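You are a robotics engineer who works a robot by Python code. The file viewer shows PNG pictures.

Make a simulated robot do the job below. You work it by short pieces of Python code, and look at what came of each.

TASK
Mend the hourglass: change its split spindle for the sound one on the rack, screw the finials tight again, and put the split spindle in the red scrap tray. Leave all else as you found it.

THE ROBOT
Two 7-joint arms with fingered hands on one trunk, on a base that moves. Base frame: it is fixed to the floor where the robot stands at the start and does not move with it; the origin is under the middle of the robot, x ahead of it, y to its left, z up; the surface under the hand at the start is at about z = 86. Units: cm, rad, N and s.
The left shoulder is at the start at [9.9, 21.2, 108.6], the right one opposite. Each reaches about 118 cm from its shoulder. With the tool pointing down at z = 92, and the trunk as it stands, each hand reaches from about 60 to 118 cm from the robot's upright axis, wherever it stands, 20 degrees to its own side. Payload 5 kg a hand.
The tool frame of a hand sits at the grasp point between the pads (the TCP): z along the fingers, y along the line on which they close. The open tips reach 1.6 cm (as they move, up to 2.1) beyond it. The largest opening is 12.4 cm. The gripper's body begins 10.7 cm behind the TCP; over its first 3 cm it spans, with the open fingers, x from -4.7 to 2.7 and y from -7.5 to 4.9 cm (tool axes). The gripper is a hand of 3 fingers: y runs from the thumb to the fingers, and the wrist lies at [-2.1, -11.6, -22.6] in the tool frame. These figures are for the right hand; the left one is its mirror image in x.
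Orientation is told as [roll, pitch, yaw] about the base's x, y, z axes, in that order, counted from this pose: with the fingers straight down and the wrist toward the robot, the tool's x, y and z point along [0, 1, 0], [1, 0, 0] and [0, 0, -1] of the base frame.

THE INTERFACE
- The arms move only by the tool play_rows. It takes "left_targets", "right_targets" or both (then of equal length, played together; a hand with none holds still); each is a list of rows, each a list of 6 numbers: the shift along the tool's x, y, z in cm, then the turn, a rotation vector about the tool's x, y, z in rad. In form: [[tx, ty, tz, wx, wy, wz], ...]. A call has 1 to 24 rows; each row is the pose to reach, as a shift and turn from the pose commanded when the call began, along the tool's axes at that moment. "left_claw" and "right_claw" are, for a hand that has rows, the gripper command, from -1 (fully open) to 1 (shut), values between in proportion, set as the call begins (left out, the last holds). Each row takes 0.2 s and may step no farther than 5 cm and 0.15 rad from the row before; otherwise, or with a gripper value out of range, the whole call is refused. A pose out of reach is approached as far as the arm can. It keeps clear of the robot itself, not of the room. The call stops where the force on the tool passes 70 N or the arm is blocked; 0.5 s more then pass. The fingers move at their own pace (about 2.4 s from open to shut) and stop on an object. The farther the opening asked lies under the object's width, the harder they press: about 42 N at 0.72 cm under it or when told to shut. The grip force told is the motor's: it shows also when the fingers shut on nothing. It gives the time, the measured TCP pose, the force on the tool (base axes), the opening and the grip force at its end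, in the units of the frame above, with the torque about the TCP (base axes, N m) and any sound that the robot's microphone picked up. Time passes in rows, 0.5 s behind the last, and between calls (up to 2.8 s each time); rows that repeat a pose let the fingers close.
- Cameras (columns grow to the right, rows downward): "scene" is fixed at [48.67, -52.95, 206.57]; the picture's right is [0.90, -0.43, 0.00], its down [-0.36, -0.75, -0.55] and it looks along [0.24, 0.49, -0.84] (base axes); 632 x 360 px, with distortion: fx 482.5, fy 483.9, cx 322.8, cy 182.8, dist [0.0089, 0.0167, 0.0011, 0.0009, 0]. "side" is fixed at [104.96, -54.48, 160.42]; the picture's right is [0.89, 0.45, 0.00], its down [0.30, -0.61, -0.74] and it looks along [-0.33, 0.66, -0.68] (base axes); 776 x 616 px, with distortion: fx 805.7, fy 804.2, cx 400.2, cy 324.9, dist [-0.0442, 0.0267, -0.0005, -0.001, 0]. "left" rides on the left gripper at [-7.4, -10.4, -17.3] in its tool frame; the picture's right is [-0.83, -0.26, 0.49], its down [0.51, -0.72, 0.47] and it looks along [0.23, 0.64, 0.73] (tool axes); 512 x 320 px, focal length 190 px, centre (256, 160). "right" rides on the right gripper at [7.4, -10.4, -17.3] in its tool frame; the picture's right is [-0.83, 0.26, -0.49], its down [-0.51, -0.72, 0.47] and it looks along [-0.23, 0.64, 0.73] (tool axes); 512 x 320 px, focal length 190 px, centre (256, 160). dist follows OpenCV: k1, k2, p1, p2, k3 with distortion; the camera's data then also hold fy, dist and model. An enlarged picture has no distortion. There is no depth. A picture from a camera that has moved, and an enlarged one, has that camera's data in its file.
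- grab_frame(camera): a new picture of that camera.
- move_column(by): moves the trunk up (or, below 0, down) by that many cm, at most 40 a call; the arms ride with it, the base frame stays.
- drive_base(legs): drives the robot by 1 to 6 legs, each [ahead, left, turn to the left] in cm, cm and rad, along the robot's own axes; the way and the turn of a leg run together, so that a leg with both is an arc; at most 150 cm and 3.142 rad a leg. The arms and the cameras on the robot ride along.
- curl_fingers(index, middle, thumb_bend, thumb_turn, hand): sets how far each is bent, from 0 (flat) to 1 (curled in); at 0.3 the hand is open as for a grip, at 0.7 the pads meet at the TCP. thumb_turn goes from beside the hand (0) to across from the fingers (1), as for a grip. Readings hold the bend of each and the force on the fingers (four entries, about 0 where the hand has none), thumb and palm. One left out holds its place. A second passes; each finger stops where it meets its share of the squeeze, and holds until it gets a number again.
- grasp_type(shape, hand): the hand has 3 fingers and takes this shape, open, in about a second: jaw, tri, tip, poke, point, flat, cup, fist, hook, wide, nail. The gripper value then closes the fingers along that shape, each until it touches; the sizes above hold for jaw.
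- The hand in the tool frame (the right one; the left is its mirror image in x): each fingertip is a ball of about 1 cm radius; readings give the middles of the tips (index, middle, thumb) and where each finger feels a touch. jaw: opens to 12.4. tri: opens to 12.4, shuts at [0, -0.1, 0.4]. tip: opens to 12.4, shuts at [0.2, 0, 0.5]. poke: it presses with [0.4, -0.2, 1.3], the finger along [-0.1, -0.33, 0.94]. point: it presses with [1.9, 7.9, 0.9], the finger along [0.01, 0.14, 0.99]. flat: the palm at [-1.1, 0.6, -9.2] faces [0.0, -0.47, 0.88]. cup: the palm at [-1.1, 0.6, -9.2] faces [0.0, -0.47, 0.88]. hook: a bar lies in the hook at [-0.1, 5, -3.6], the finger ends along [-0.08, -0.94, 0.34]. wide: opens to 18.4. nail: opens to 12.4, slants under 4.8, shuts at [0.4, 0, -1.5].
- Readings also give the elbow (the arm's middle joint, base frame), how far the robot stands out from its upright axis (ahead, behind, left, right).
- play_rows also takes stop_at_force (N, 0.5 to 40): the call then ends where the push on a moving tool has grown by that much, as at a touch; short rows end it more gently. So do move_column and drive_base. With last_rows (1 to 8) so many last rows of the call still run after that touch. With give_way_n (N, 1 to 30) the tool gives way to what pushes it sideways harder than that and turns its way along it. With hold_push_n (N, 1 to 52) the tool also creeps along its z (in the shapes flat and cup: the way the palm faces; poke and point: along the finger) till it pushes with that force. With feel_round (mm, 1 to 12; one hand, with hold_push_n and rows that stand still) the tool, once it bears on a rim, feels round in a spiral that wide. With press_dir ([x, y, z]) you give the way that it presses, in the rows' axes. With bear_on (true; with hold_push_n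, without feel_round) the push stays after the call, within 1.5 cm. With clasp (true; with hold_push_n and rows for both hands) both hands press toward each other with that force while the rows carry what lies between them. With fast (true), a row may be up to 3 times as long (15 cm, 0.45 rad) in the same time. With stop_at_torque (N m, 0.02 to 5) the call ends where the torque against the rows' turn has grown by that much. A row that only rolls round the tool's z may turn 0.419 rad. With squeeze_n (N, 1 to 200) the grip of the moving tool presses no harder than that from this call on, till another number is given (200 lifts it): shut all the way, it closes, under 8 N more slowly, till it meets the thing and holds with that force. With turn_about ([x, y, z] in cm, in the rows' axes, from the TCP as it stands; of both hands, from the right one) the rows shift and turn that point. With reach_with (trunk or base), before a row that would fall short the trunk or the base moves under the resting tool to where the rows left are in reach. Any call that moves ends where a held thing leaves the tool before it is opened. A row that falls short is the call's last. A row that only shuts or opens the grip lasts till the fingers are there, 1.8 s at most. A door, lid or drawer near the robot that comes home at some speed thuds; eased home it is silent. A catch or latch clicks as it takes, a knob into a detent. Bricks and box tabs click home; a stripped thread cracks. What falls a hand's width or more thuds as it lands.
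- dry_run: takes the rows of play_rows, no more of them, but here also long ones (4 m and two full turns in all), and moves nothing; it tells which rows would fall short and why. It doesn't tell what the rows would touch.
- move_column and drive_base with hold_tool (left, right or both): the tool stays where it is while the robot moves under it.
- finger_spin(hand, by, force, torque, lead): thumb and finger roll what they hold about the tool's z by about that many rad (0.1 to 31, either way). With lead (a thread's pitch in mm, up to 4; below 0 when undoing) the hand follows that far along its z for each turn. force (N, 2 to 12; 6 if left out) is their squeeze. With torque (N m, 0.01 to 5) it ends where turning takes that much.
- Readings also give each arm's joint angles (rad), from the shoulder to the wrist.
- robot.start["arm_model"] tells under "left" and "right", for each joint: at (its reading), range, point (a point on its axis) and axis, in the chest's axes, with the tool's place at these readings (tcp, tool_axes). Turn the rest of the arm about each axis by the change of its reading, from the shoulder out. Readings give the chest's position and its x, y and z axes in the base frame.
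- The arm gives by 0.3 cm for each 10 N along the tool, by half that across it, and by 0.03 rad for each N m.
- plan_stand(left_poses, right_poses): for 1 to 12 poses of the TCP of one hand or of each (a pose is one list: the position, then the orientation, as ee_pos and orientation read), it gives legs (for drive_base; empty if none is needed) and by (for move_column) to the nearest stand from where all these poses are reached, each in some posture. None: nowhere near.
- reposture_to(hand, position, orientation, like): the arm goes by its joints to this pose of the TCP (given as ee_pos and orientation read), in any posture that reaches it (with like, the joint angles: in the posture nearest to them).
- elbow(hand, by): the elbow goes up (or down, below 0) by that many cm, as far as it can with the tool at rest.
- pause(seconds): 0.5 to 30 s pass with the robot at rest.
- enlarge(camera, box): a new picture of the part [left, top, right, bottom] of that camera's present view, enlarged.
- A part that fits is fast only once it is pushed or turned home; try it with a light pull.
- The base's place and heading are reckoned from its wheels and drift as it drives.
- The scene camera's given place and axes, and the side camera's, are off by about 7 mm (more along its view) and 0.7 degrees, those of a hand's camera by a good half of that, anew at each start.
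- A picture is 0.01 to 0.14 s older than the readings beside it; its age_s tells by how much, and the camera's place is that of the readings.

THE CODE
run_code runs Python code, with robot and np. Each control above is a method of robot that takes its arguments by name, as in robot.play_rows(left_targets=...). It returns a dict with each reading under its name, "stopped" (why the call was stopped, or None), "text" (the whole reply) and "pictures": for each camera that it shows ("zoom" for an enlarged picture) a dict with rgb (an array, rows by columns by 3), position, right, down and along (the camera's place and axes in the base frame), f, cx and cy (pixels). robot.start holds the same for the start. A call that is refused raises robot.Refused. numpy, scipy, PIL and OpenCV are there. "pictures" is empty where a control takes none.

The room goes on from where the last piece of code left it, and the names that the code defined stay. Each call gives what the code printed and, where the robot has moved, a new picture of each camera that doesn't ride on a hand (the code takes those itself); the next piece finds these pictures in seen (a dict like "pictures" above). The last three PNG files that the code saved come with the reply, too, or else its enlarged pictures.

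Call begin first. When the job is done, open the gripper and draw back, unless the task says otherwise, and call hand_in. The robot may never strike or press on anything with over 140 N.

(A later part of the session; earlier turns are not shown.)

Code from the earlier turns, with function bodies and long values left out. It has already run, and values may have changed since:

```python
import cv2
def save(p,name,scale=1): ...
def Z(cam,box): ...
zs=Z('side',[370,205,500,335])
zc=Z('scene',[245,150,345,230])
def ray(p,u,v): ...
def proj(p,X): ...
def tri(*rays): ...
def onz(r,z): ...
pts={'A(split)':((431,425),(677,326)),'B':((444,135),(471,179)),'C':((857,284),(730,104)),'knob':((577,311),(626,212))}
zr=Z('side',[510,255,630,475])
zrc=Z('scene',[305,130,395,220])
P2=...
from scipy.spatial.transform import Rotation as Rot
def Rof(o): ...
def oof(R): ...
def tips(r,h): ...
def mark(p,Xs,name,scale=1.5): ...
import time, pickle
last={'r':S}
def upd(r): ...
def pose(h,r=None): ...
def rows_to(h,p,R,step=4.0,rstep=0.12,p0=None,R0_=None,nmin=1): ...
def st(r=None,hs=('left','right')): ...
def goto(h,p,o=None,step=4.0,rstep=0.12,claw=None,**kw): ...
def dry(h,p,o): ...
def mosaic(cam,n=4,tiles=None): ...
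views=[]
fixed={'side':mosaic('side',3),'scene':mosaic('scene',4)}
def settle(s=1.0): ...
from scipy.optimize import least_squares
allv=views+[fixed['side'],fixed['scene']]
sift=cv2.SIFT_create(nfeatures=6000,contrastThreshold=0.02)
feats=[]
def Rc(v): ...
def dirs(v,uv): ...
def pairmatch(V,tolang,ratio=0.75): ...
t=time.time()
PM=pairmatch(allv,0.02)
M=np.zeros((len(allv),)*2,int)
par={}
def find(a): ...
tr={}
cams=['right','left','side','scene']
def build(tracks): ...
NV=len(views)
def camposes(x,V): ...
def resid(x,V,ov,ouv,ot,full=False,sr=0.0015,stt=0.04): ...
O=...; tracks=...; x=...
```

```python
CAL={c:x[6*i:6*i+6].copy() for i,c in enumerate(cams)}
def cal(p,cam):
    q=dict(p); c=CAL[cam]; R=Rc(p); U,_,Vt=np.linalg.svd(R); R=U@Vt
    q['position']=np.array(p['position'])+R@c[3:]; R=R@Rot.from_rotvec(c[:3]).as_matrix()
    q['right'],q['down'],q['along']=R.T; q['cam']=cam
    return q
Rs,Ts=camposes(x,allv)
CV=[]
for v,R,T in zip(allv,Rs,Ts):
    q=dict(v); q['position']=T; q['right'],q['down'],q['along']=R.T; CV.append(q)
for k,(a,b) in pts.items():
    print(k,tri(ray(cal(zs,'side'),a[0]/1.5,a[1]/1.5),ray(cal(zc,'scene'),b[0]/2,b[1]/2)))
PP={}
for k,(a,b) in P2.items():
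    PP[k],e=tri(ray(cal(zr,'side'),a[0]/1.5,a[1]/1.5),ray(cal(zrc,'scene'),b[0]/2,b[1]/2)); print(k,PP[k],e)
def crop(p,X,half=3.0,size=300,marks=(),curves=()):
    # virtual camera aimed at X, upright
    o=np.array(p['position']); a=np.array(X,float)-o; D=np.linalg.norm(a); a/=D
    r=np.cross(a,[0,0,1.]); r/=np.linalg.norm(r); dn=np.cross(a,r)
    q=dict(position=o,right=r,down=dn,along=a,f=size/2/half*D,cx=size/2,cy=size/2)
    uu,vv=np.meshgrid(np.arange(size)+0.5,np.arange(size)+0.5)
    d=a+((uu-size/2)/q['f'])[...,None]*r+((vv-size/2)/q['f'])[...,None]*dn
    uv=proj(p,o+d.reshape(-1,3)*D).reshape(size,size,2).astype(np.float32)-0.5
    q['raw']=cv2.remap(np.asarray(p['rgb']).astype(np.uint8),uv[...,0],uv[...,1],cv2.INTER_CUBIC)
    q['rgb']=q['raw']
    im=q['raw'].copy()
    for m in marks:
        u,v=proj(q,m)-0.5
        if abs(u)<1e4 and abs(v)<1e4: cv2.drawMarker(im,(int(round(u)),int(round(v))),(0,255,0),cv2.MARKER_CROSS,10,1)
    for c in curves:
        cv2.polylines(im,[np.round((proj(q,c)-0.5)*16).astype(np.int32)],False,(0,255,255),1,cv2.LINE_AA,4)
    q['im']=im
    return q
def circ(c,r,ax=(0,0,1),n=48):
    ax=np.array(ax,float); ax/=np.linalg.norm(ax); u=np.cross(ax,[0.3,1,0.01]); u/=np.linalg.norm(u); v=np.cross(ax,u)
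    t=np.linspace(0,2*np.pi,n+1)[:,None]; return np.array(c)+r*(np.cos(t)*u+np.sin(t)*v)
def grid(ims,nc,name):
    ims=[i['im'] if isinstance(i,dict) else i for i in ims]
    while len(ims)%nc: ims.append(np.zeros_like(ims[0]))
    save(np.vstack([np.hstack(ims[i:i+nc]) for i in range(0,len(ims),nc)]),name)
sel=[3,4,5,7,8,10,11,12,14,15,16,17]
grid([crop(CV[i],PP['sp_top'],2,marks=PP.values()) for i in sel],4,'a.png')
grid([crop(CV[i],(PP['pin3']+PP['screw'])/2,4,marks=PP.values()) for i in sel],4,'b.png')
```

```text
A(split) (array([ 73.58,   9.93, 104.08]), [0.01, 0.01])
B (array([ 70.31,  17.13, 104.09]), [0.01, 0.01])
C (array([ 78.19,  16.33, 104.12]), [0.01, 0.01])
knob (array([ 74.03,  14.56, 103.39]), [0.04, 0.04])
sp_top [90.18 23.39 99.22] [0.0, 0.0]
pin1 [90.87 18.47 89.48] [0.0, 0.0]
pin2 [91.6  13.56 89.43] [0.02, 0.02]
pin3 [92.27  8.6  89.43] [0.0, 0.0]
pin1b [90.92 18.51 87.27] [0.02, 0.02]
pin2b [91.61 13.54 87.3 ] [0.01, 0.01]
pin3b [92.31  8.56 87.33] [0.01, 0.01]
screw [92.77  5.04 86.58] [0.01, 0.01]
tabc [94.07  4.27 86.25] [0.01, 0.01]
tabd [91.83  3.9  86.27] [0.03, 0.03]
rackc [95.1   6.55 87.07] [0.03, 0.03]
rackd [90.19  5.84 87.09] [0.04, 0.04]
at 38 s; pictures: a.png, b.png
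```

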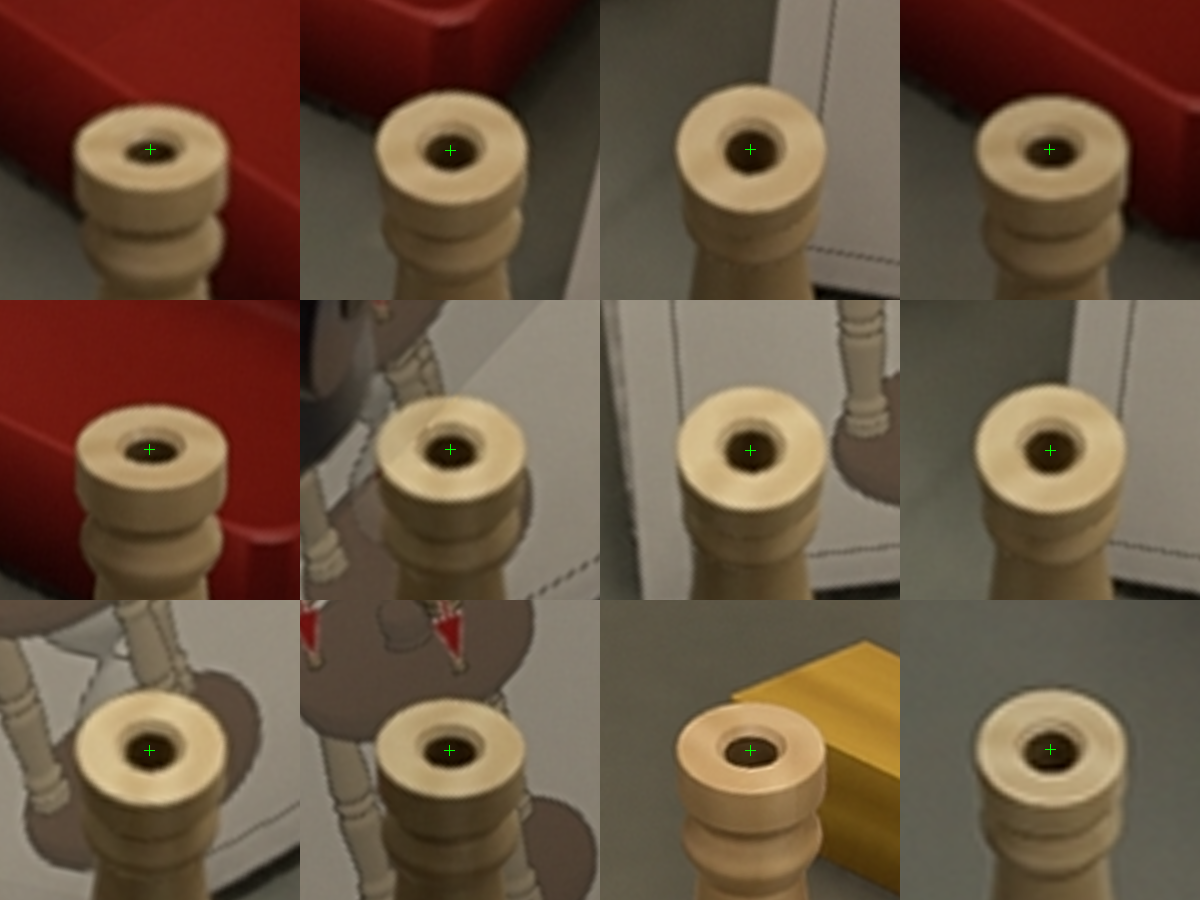

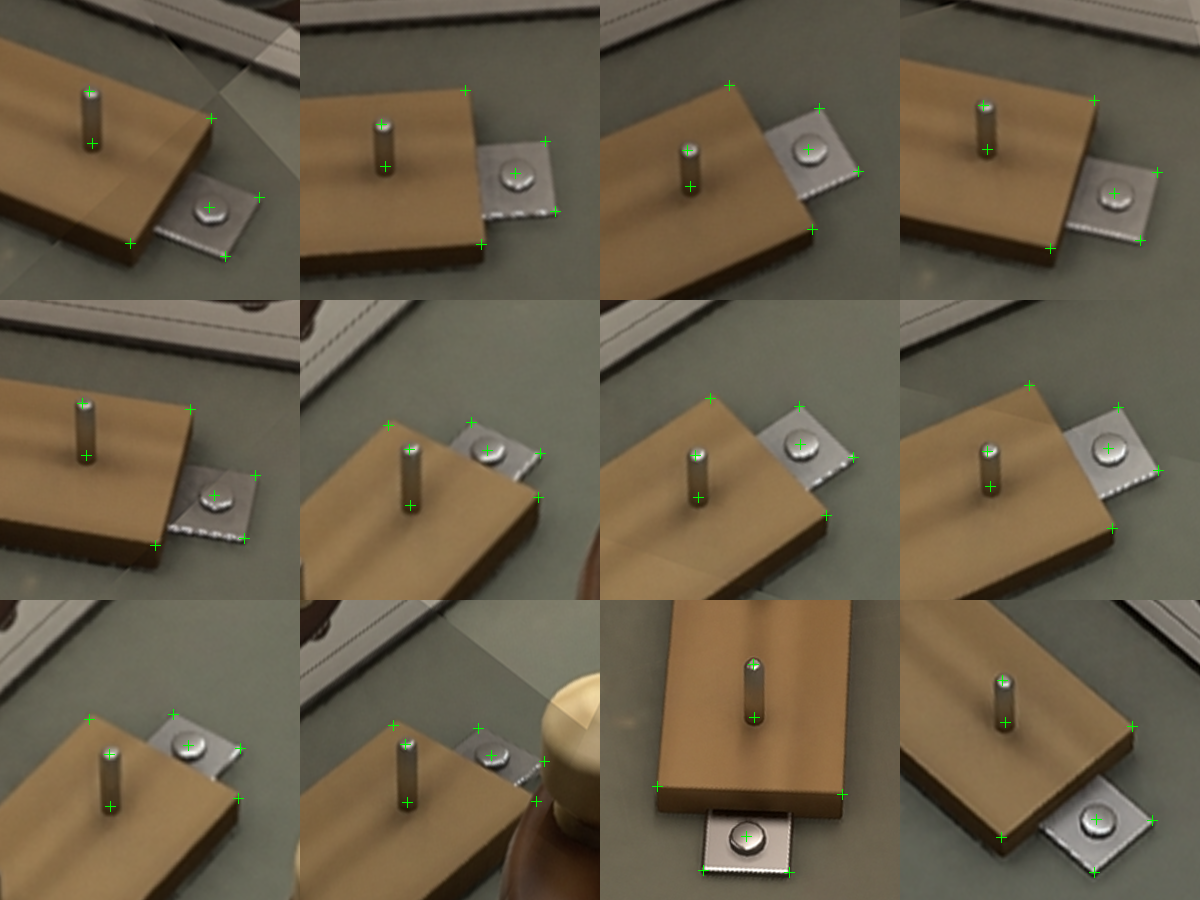

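```python
A=np.array([73.58,9.93,0]);B=np.array([70.31,17.13,0]);C=np.array([78.19,16.33,0]);K=(A+B+C)/3
ez=np.array([0,0,1.])
print(K,[np.linalg.norm(a-K) for a in (A,B,C)])
def ZX(cam,X,half=3.0):
    # calibrated enlarged picture round a 3D point
    p=robot.grab_frame(camera=cam)['pictures'][cam]; p=cal(p,cam)
    u,v=proj(p,X); D=np.dot(np.array(X)-p['position'],p['along'])
    H,W=p['rgb'].shape[:2]
    h=max(half/D*p['f']*1.15,H/12); w=h*W/H
    if h>H/2: h=H/2;w=W/2
    u=np.clip(u,w,W-w); v=np.clip(v,h,H-h)
    return cal(Z(cam,[u-w,v-h,u+w,v+h]),cam)
def look(cam,X,half=3.0,size=400,**kw): return crop(ZX(cam,X,half),X,half,size,**kw)
def ball(p,c,r): return circ(c,r,np.array(c)-p['position'])
ims=[]
for h in ('left','right'):
    T=tips(last['r'],h)
    for cam in('side','scene'):
        for i in (0,2):
            z=ZX(cam,T[i],2.5); ims.append(crop(z,T[i],2.5,300,curves=[ball(z,t,1.0) for t in T]))
grid(ims,4,'a.png')
ims=[]
for v in (cal(zs,'side'),CV[8],CV[15],CV[3]):
    for P in (A,K):
        ims.append(crop(v,P+103*ez,2.2,400,marks=[P+z*ez for z in (101,102,103,104,105)],curves=[circ(P+103.8*ez,1.25),circ(P+101.7*ez,1.0)]))
grid(ims,4,'b.png')
grid([crop(v,K+95*ez,12,600,curves=[circ(K+101.6*ez,6),circ(K+100.4*ez,6),circ(K+88.2*ez,6),circ(K+87*ez,6)]) for v in (CV[16],CV[17],CV[8],CV[15])],2,'c.png')
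```

```text
[74.03 14.46  0.  ] [np.float64(4.555285086821923), np.float64(4.574354842185084), np.float64(4.562651519554057)]
at 38 s; pictures: a.png, b.png, c.png
```

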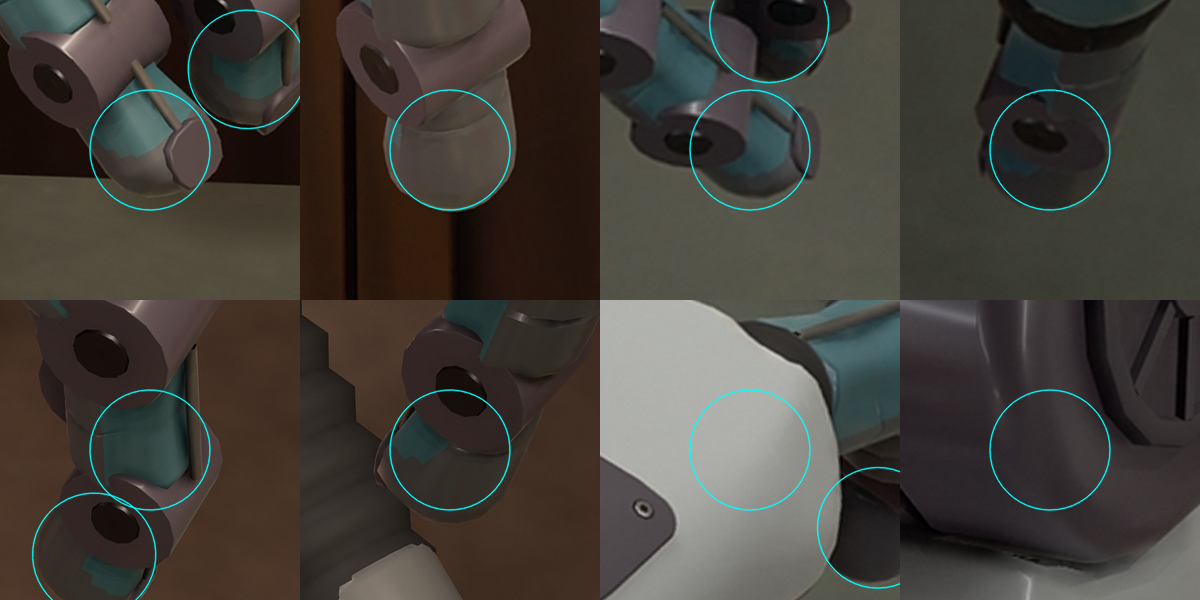

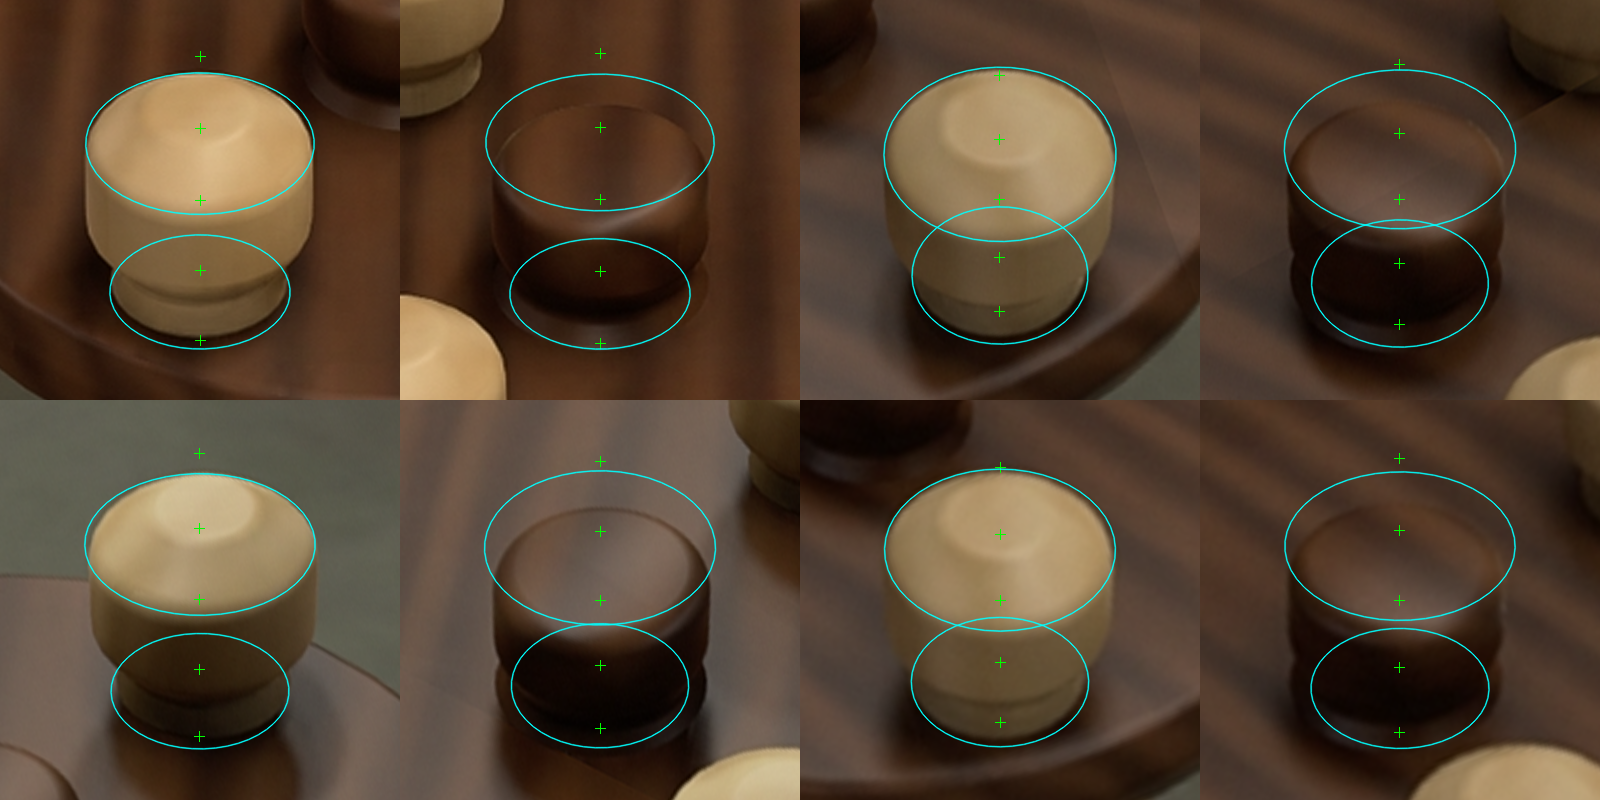

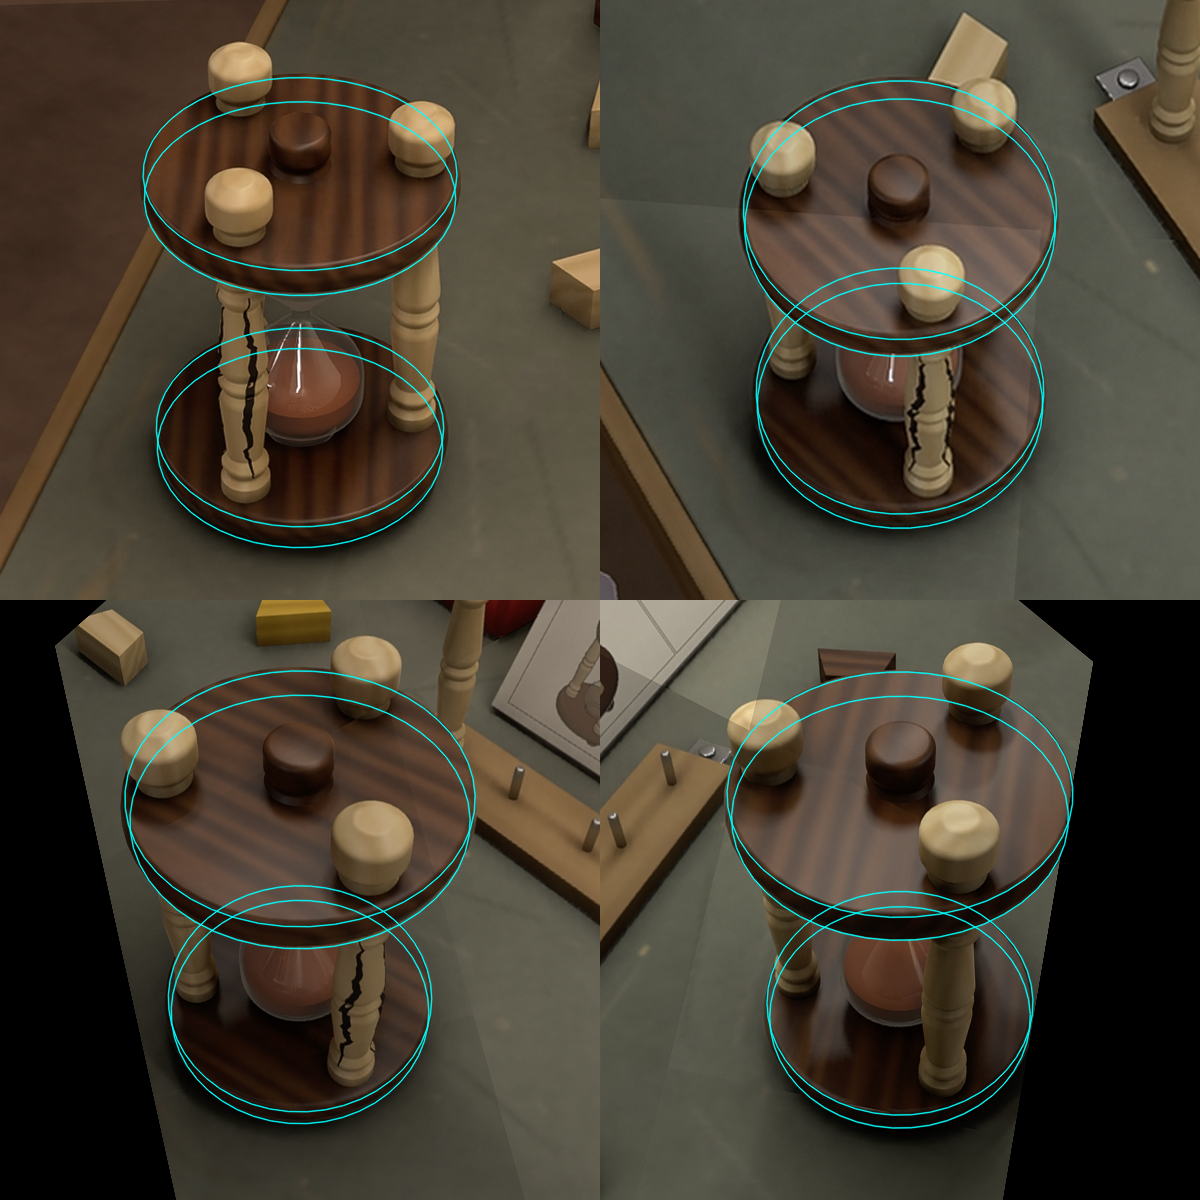

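```python
def hold(h,n=1,claw=None,**kw):
    a={h+'_targets':[[0]*6]*n}
    if claw is not None: a[h+'_claw']=float(claw)
    r=upd(robot.play_rows(**a,**kw))
    if r['stopped']: print('STOPPED:',r['stopped'])
    return r
goto('left',[68,44,116],[0,0,-0.3])
goto('right',[74,-4,112],[0,0,0.3])
r=upd(robot.grasp_type(shape='tip',hand='right')); print(r['right_fingertips'],r['right_gripper_width'])
for c in (0.0,0.3,0.45,0.6,0.7,0.4):
    r=hold('right',5,c); print(c,r['right_fingertips'],r['right_gripper_width'],r['right_bend'])
p,R=pose('right')
T=tips(last['r'],'right')
grid([look(c,p+2*ez,7,600,curves=[circ(p,1.25)],marks=T) for c in ('side','right')],2,'a.png')
# table edge, tray, card
sc=CV[17]; s=0.6
for n,(u,v),z in [('edge1',(405,207),86),('edge2',(690,612),86),('edge3',(830,858),86),('tray1',(778,226),88.3),('tray2',(843,202),88.3),('tray3',(848,328),86.5),('card1',(831,372),86.2),('card2',(1045,617),86.2),('blk',(897,572),87),('blk',(727,372),87),('blk',(745,310),87),('blk',(659,318),87),('blk',(628,280),87),('blk',(1031,673),87)]:
    print(n,onz(ray(sc,u/s,v/s),z))
print('card top',tri(ray(sc,947/s,177/s),ray(CV[2],755/0.7,84/0.7)))
```

```text
[[0.02, 6.96, 0.3], [-1.32, -0.42, -5.52], [0.0, -7.23, 0.15]] 11.6
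0.0 [[-0.02, 4.06, 0.48], [-1.3, -0.37, -5.68], [-0.05, -4.17, 0.38]] 6.22 [0.49, 0.93, 0.5, 1.0]
0.3 [[0.06, 3.05, 0.58], [-1.23, -0.47, -5.52], [0.02, -3.2, 0.31]] 4.32 [0.56, 0.93, 0.56, 1.0]
0.45 [[0.09, 2.6, 0.56], [-1.25, -0.41, -5.67], [-0.03, -2.78, 0.37]] 3.49 [0.59, 0.93, 0.59, 1.0]
0.6 [[0.28, 2.2, 0.49], [-1.25, -0.41, -5.67], [-0.02, -2.27, 0.32]] 2.49 [0.61, 0.93, 0.62, 1.0]
0.7 [[0.17, 1.93, 0.52], [-1.25, -0.41, -5.67], [0.03, -2.01, 0.29]] 1.99 [0.63, 0.93, 0.64, 1.0]
0.4 [[0.08, 2.8, 0.47], [-1.25, -0.41, -5.67], [-0.07, -2.97, 0.35]] 3.68 [0.57, 0.93, 0.59, 1.0]
edge1 [54.27 78.22 86.  ]
edge2 [65.67  2.14 86.  ]
edge3 [ 67.52 -28.79  86.  ]
tray1 [100.    49.77  88.3 ]
tray2 [110.37  49.99  88.3 ]
tray3 [101.03  30.63  86.5 ]
card1 [95.74 25.32 86.2 ]
card2 [101.61 -15.97  86.2 ]
blk [89.   -4.04 87.  ]
blk [83.34 30.59 87.  ]
blk [89.83 38.97 87.  ]
blk [78.93 42.66 87.  ]
blk [77.71 50.65 87.  ]
blk [ 96.18 -21.17  87.  ]
card top (array([110.26,  27.15, 112.72]), [0.02, 0.02])
at 52 s; pictures: scene, side, a.png
```

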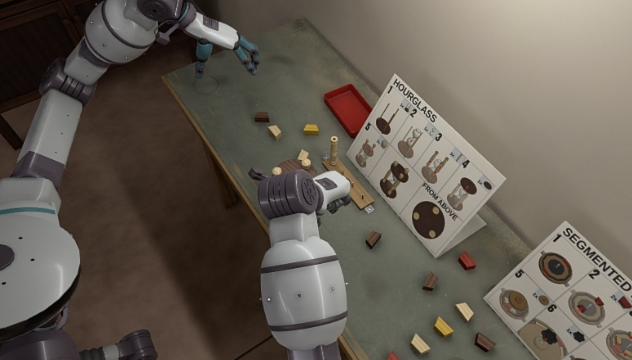

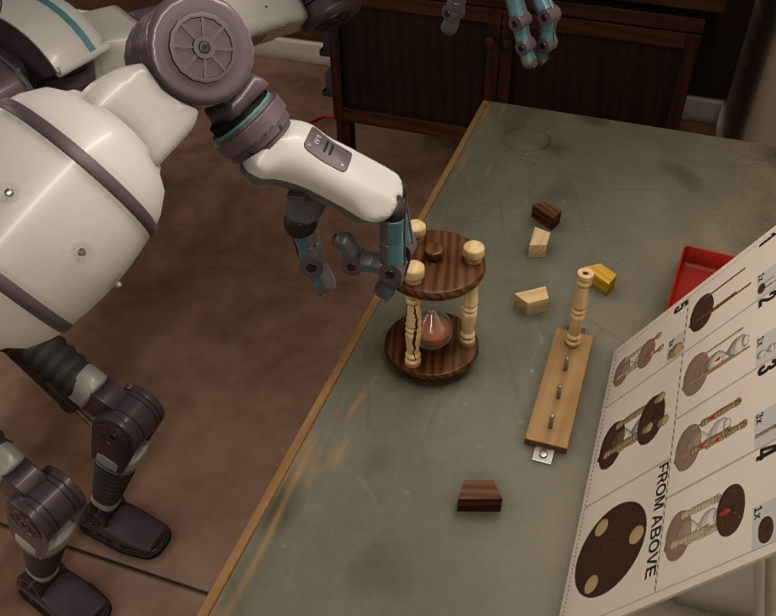

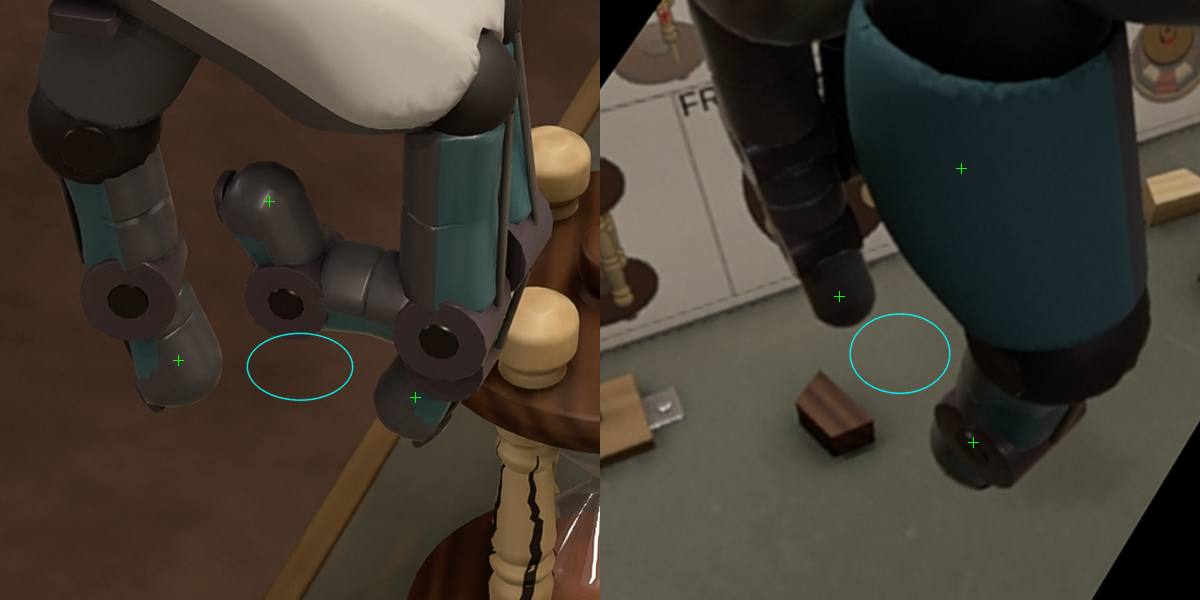

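```python
OFF={'right':np.array([0.12,-0.03,0.42]),'left':np.array([-0.12,-0.03,0.42])}
def gopinch(h,X,yaw,fine=True,**kw):
    R=Rof([0,0,yaw]) if np.ndim(yaw)==0 else (Rof(yaw) if np.ndim(yaw)==1 else yaw)
    p=np.array(X)-R@OFF[h]
    r=goto(h,p,R,**kw)
    if fine and not r['stopped']:
        for i in range(3):
            settle(0.5)
            a,Ra=pose(h)
            if np.linalg.norm(a-p)<0.08 and Rot.from_matrix(Ra.T@R).magnitude()<0.006: break
            goto(h,p,R)
        else: settle(0.5)
    return last['r']
def pinch(h):
    T=tips(last['r'],h); return (T[0]+T[2])/2
def fincurves(P,z0=101.8): return [circ(P*[1,1,0]+(z0+2.0)*ez,1.25),circ(P*[1,1,0]+z0*ez,0.96)]
gopinch('right',A+109*ez,0.15)
gopinch('right',A+106*ez,0.15,step=1.5); st(hs=['right']); print(pinch('right'))
T=tips(last['r'],'right')
grid([look(c,A+104*ez,5,500,curves=fincurves(A),marks=T) for c in ('side','right','left')],3,'a.png')
```

```text
right p [73.76, 9.8, 106.42] o [0.001, 0.005, 0.147] F [1.4, 0.3, 0.3] T [0.0, -0.01, -0.02] w 3.72 gf 0.0 ff [0.0, 0.1, 0.0, 0.0, 0.1, 0.0]
[ 73.67   9.79 106.01]
at 62 s; pictures: scene, side, a.png
```

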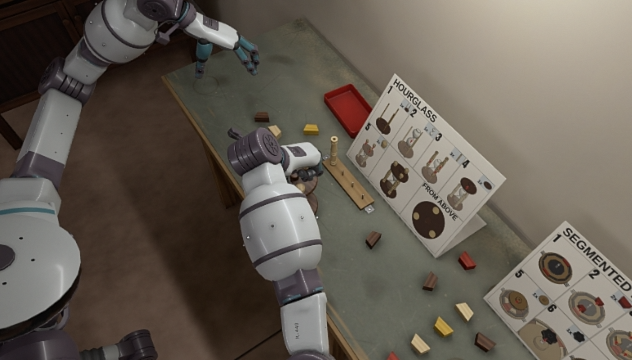

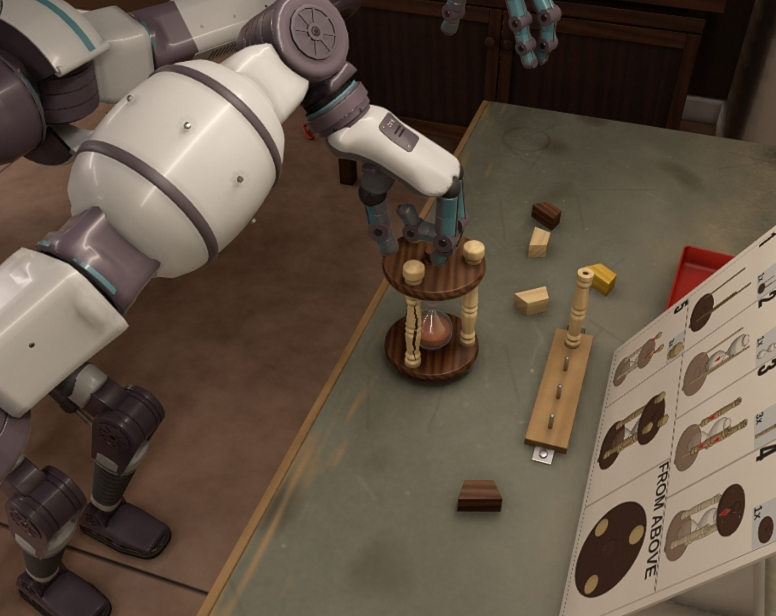

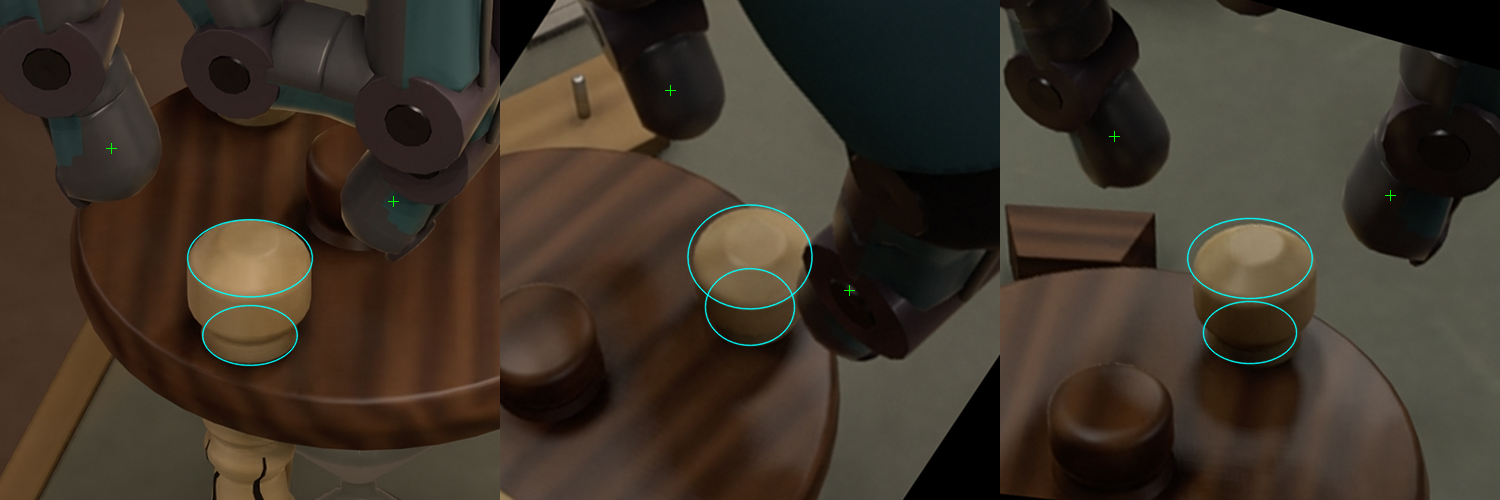

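```python
gopinch('right',A+103.3*ez,0.15,step=0.7,stop_at_force=4); st(hs=['right']); print(pinch('right'))
r=hold('right',6,1.0,squeeze_n=5); r=settle(1); st(hs=['right']); print(r['right_fingertips'],pinch('right'))
T=tips(last['r'],'right')
def platec(K=K): return [circ(K+101.5*ez,6.05)]
grid([look(c,A+103*ez,5,500,curves=fincurves(A)+platec(),marks=T) for c in ('side','right','left')],3,'a.png')
ref_side=ZX('side',K+96*ez,11)
```

```text
right p [73.71, 9.89, 103.75] o [-0.004, -0.003, 0.146] F [0.0, -0.1, -0.2] T [0.0, 0.02, 0.01] w 3.72 gf 0.1 ff [0.1, 0.0, 0.0, 0.1, 0.1, 0.0]
[ 73.63   9.88 103.34]
right p [73.71, 9.88, 103.72] o [-0.004, -0.003, 0.146] F [0.4, 0.0, 0.4] T [0.01, -0.04, -0.01] w 1.97 gf 4.7 ff [4.6, 0.1, 0.1, 0.0, 4.3, 0.0]
[[0.29, 1.81, 0.53], [-1.09, -0.4, -6.84], [-0.12, -2.28, 0.31]] [ 73.47   9.93 103.3 ]
at 71 s; pictures: scene, side, a.png
```

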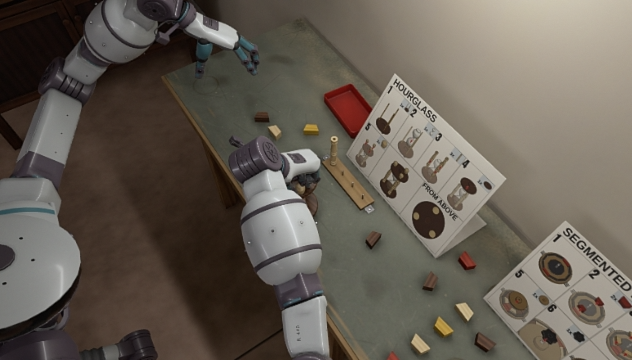

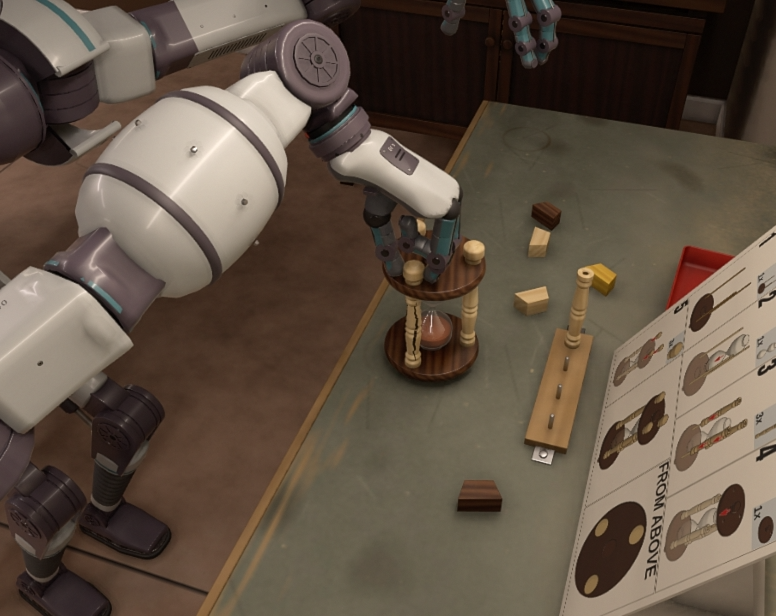

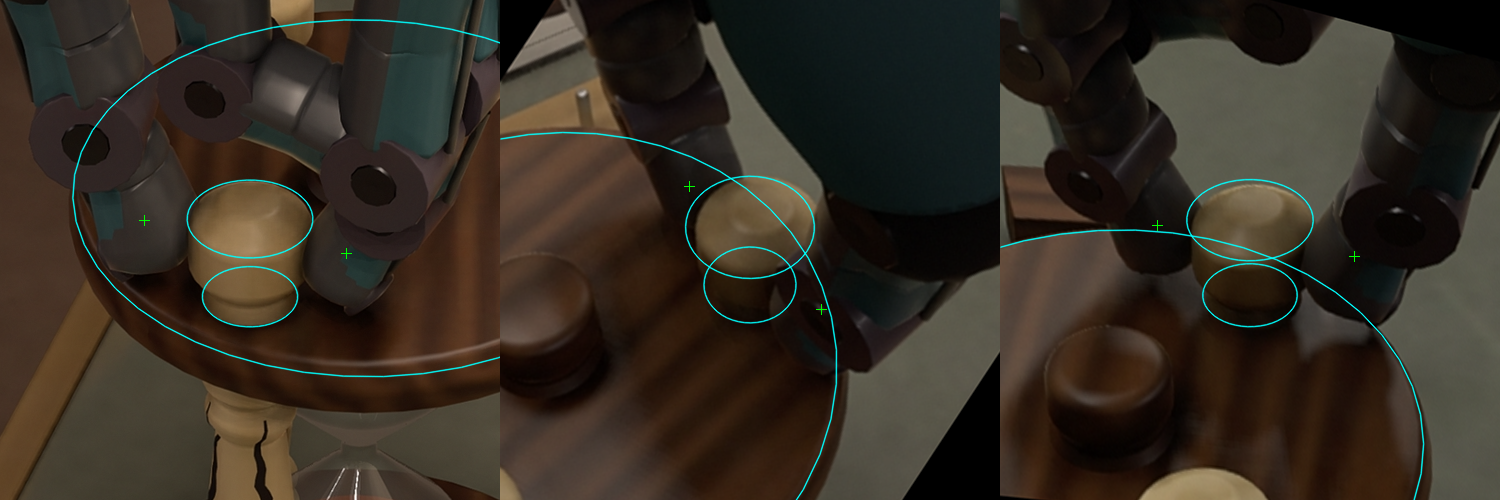

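```python
def spin(h,by,**kw):
    r=upd(robot.finger_spin(hand=h,by=by,**kw))
    known=('clock','left_','right_','trunk','robot x','stands','chest')
    print([l for l in r['text'].split('\n') if not l.startswith(known)],r['clock']); st(r,[h]); print(r[h+'_fingertips'])
    return r
def extra(r):
    known=('clock','left_','right_','trunk','robot x','stands','chest')
    print([l for l in r['text'].split('\n') if not l.startswith(known)])
r=spin('right',-0.8,force=7)
def hgcurves(A=None,B=None,C=None):
    A=globals()['A'] if A is None else A; B=globals()['B'] if B is None else B; C=globals()['C'] if C is None else C
    return [circ(P+88.25*ez,1.0) for P in (A,B,C)]+[circ((A+B+C)/3+87.6*ez,6.1)]
T=tips(last['r'],'right')
grid([look(c,A+103*ez,4,500,curves=fincurves(A),marks=T) for c in ('side','right','left')]+[look(c,K+91*ez,8,500,curves=hgcurves()) for c in ('side','right','left')],3,'a.png')
```

```text
['fingers rolled: -0.768', 'strokes: 4'] 80.0
right p [73.71, 9.88, 103.7] o [-0.004, -0.001, 0.146] F [0.3, 0.8, -0.1] T [0.01, 0.02, 0.0] w 2.81 gf 0.0 ff [0.1, 0.0, 0.0, 0.1, 0.0, 0.0]
[[0.19, 2.37, 0.47], [-1.21, -0.35, -5.87], [-0.03, -2.77, 0.21]]
at 80 s; pictures: scene, side, a.png
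```

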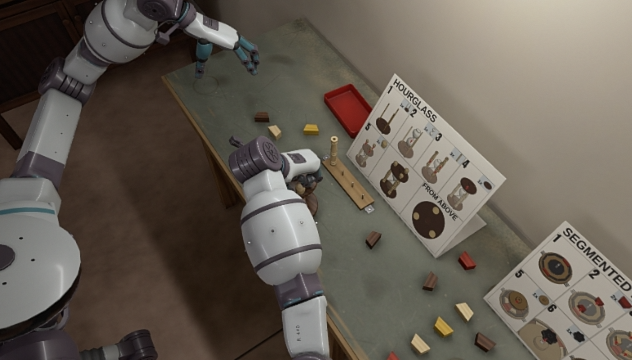

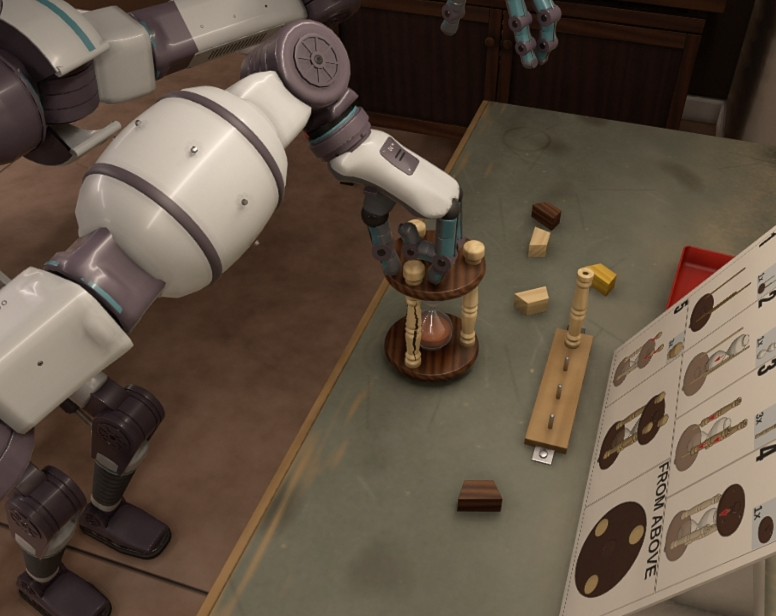

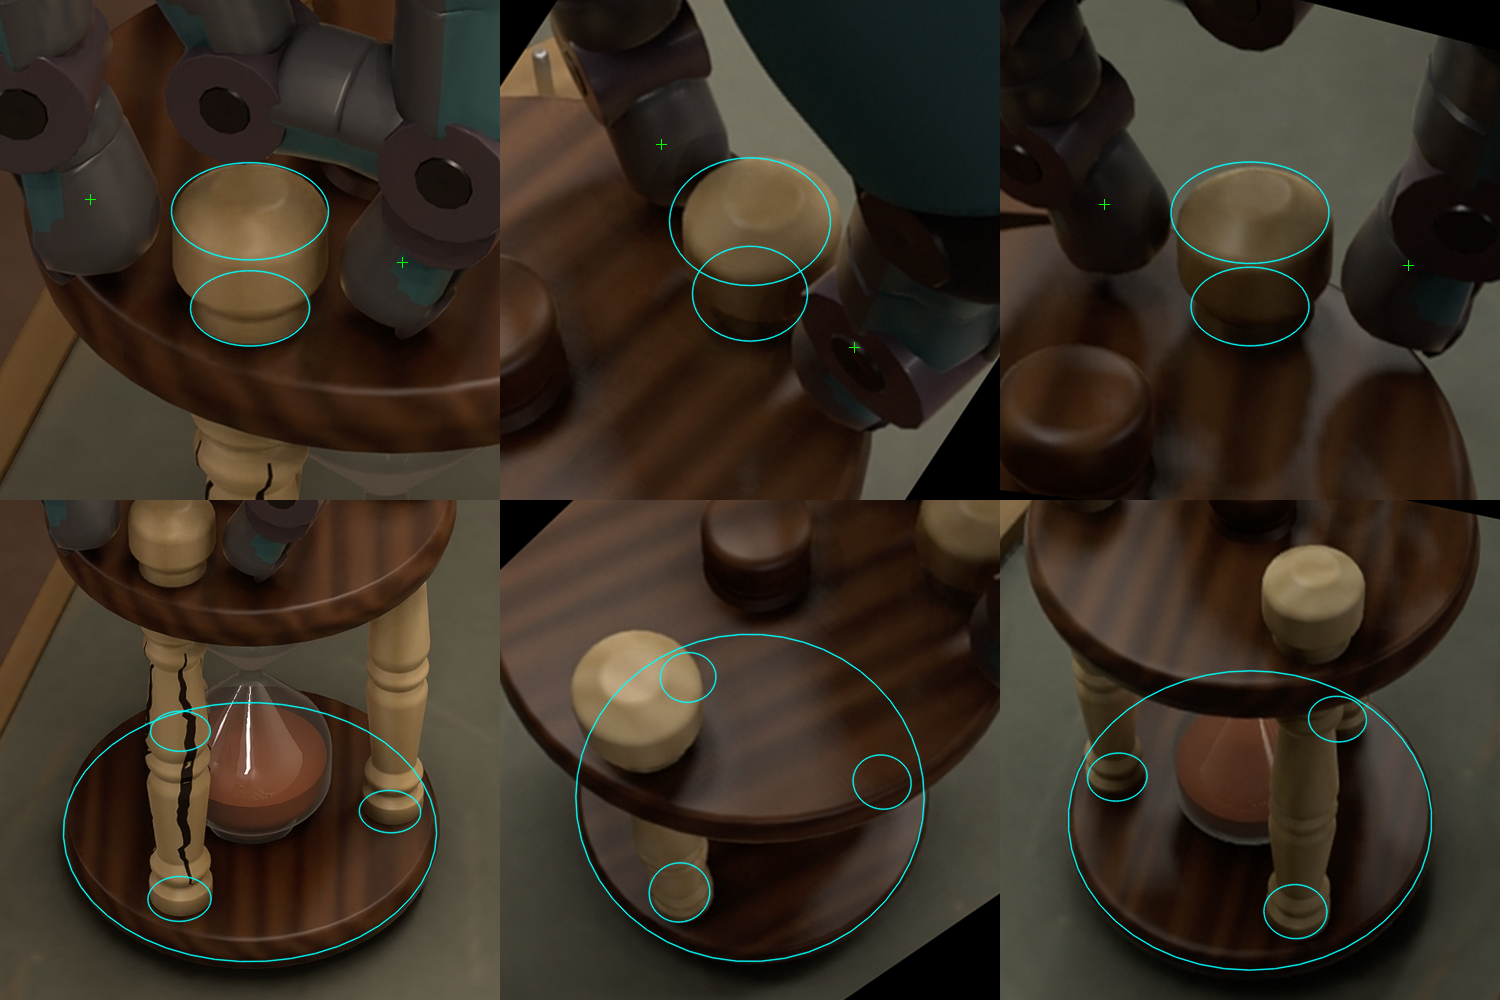

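```python
def ortho(p,X,half,size=300):
    g=(np.arange(size)+0.5-size/2)/size*2*half
    uu,vv=np.meshgrid(g,g)
    P=np.array(X)+np.stack([-vv,-uu,0*uu],-1)   # up=+x, left=+y
    uv=proj(p,P.reshape(-1,3)).reshape(size,size,2).astype(np.float32)-0.5
    return cv2.remap(np.asarray(p['rgb']).astype(np.uint8),uv[...,0],uv[...,1],cv2.INTER_CUBIC)
def enh(im):
    f=im.astype(np.float32); c=f[...,2]/(f[...,0]+5)
    c=cv2.GaussianBlur(c,(0,0),3); m=np.median(c[c.shape[0]//3:-c.shape[0]//3,c.shape[0]//3:-c.shape[0]//3])
    return np.repeat(np.clip(128+(c-m)*2500,0,255).astype(np.uint8)[...,None],3,2)
z0=ZX('side',A+103*ez,2.5)
r=spin('right',-5.0,force=7,lead=-1.0)
z1=ZX('side',A+103*ez,2.5)
cs=[crop(z,A+103*ez,2.2,400,curves=fincurves(A)) for z in (cal(zs,'side'),z0,z1)]
grid(cs+[enh(c['raw']) for c in cs],3,'a.png')
grid([look(c,K+91*ez,8,500,curves=hgcurves()) for c in ('side','left')],2,'b.png')
```

```text
['fingers rolled: -4.992', 'strokes: 3'] 113.8
right p [73.67, 9.93, 103.99] o [-0.011, 0.005, -1.148] F [-0.4, 0.2, -1.2] T [0.0, 0.05, 0.0] w 2.9 gf 0.1 ff [0.3, 0.0, 0.1, 0.1, 0.0, 0.0]
[[0.19, 2.37, 0.47], [-1.28, -0.26, -7.13], [-0.02, -2.7, 0.4]]
at 114 s; pictures: scene, side, a.png, b.png
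```

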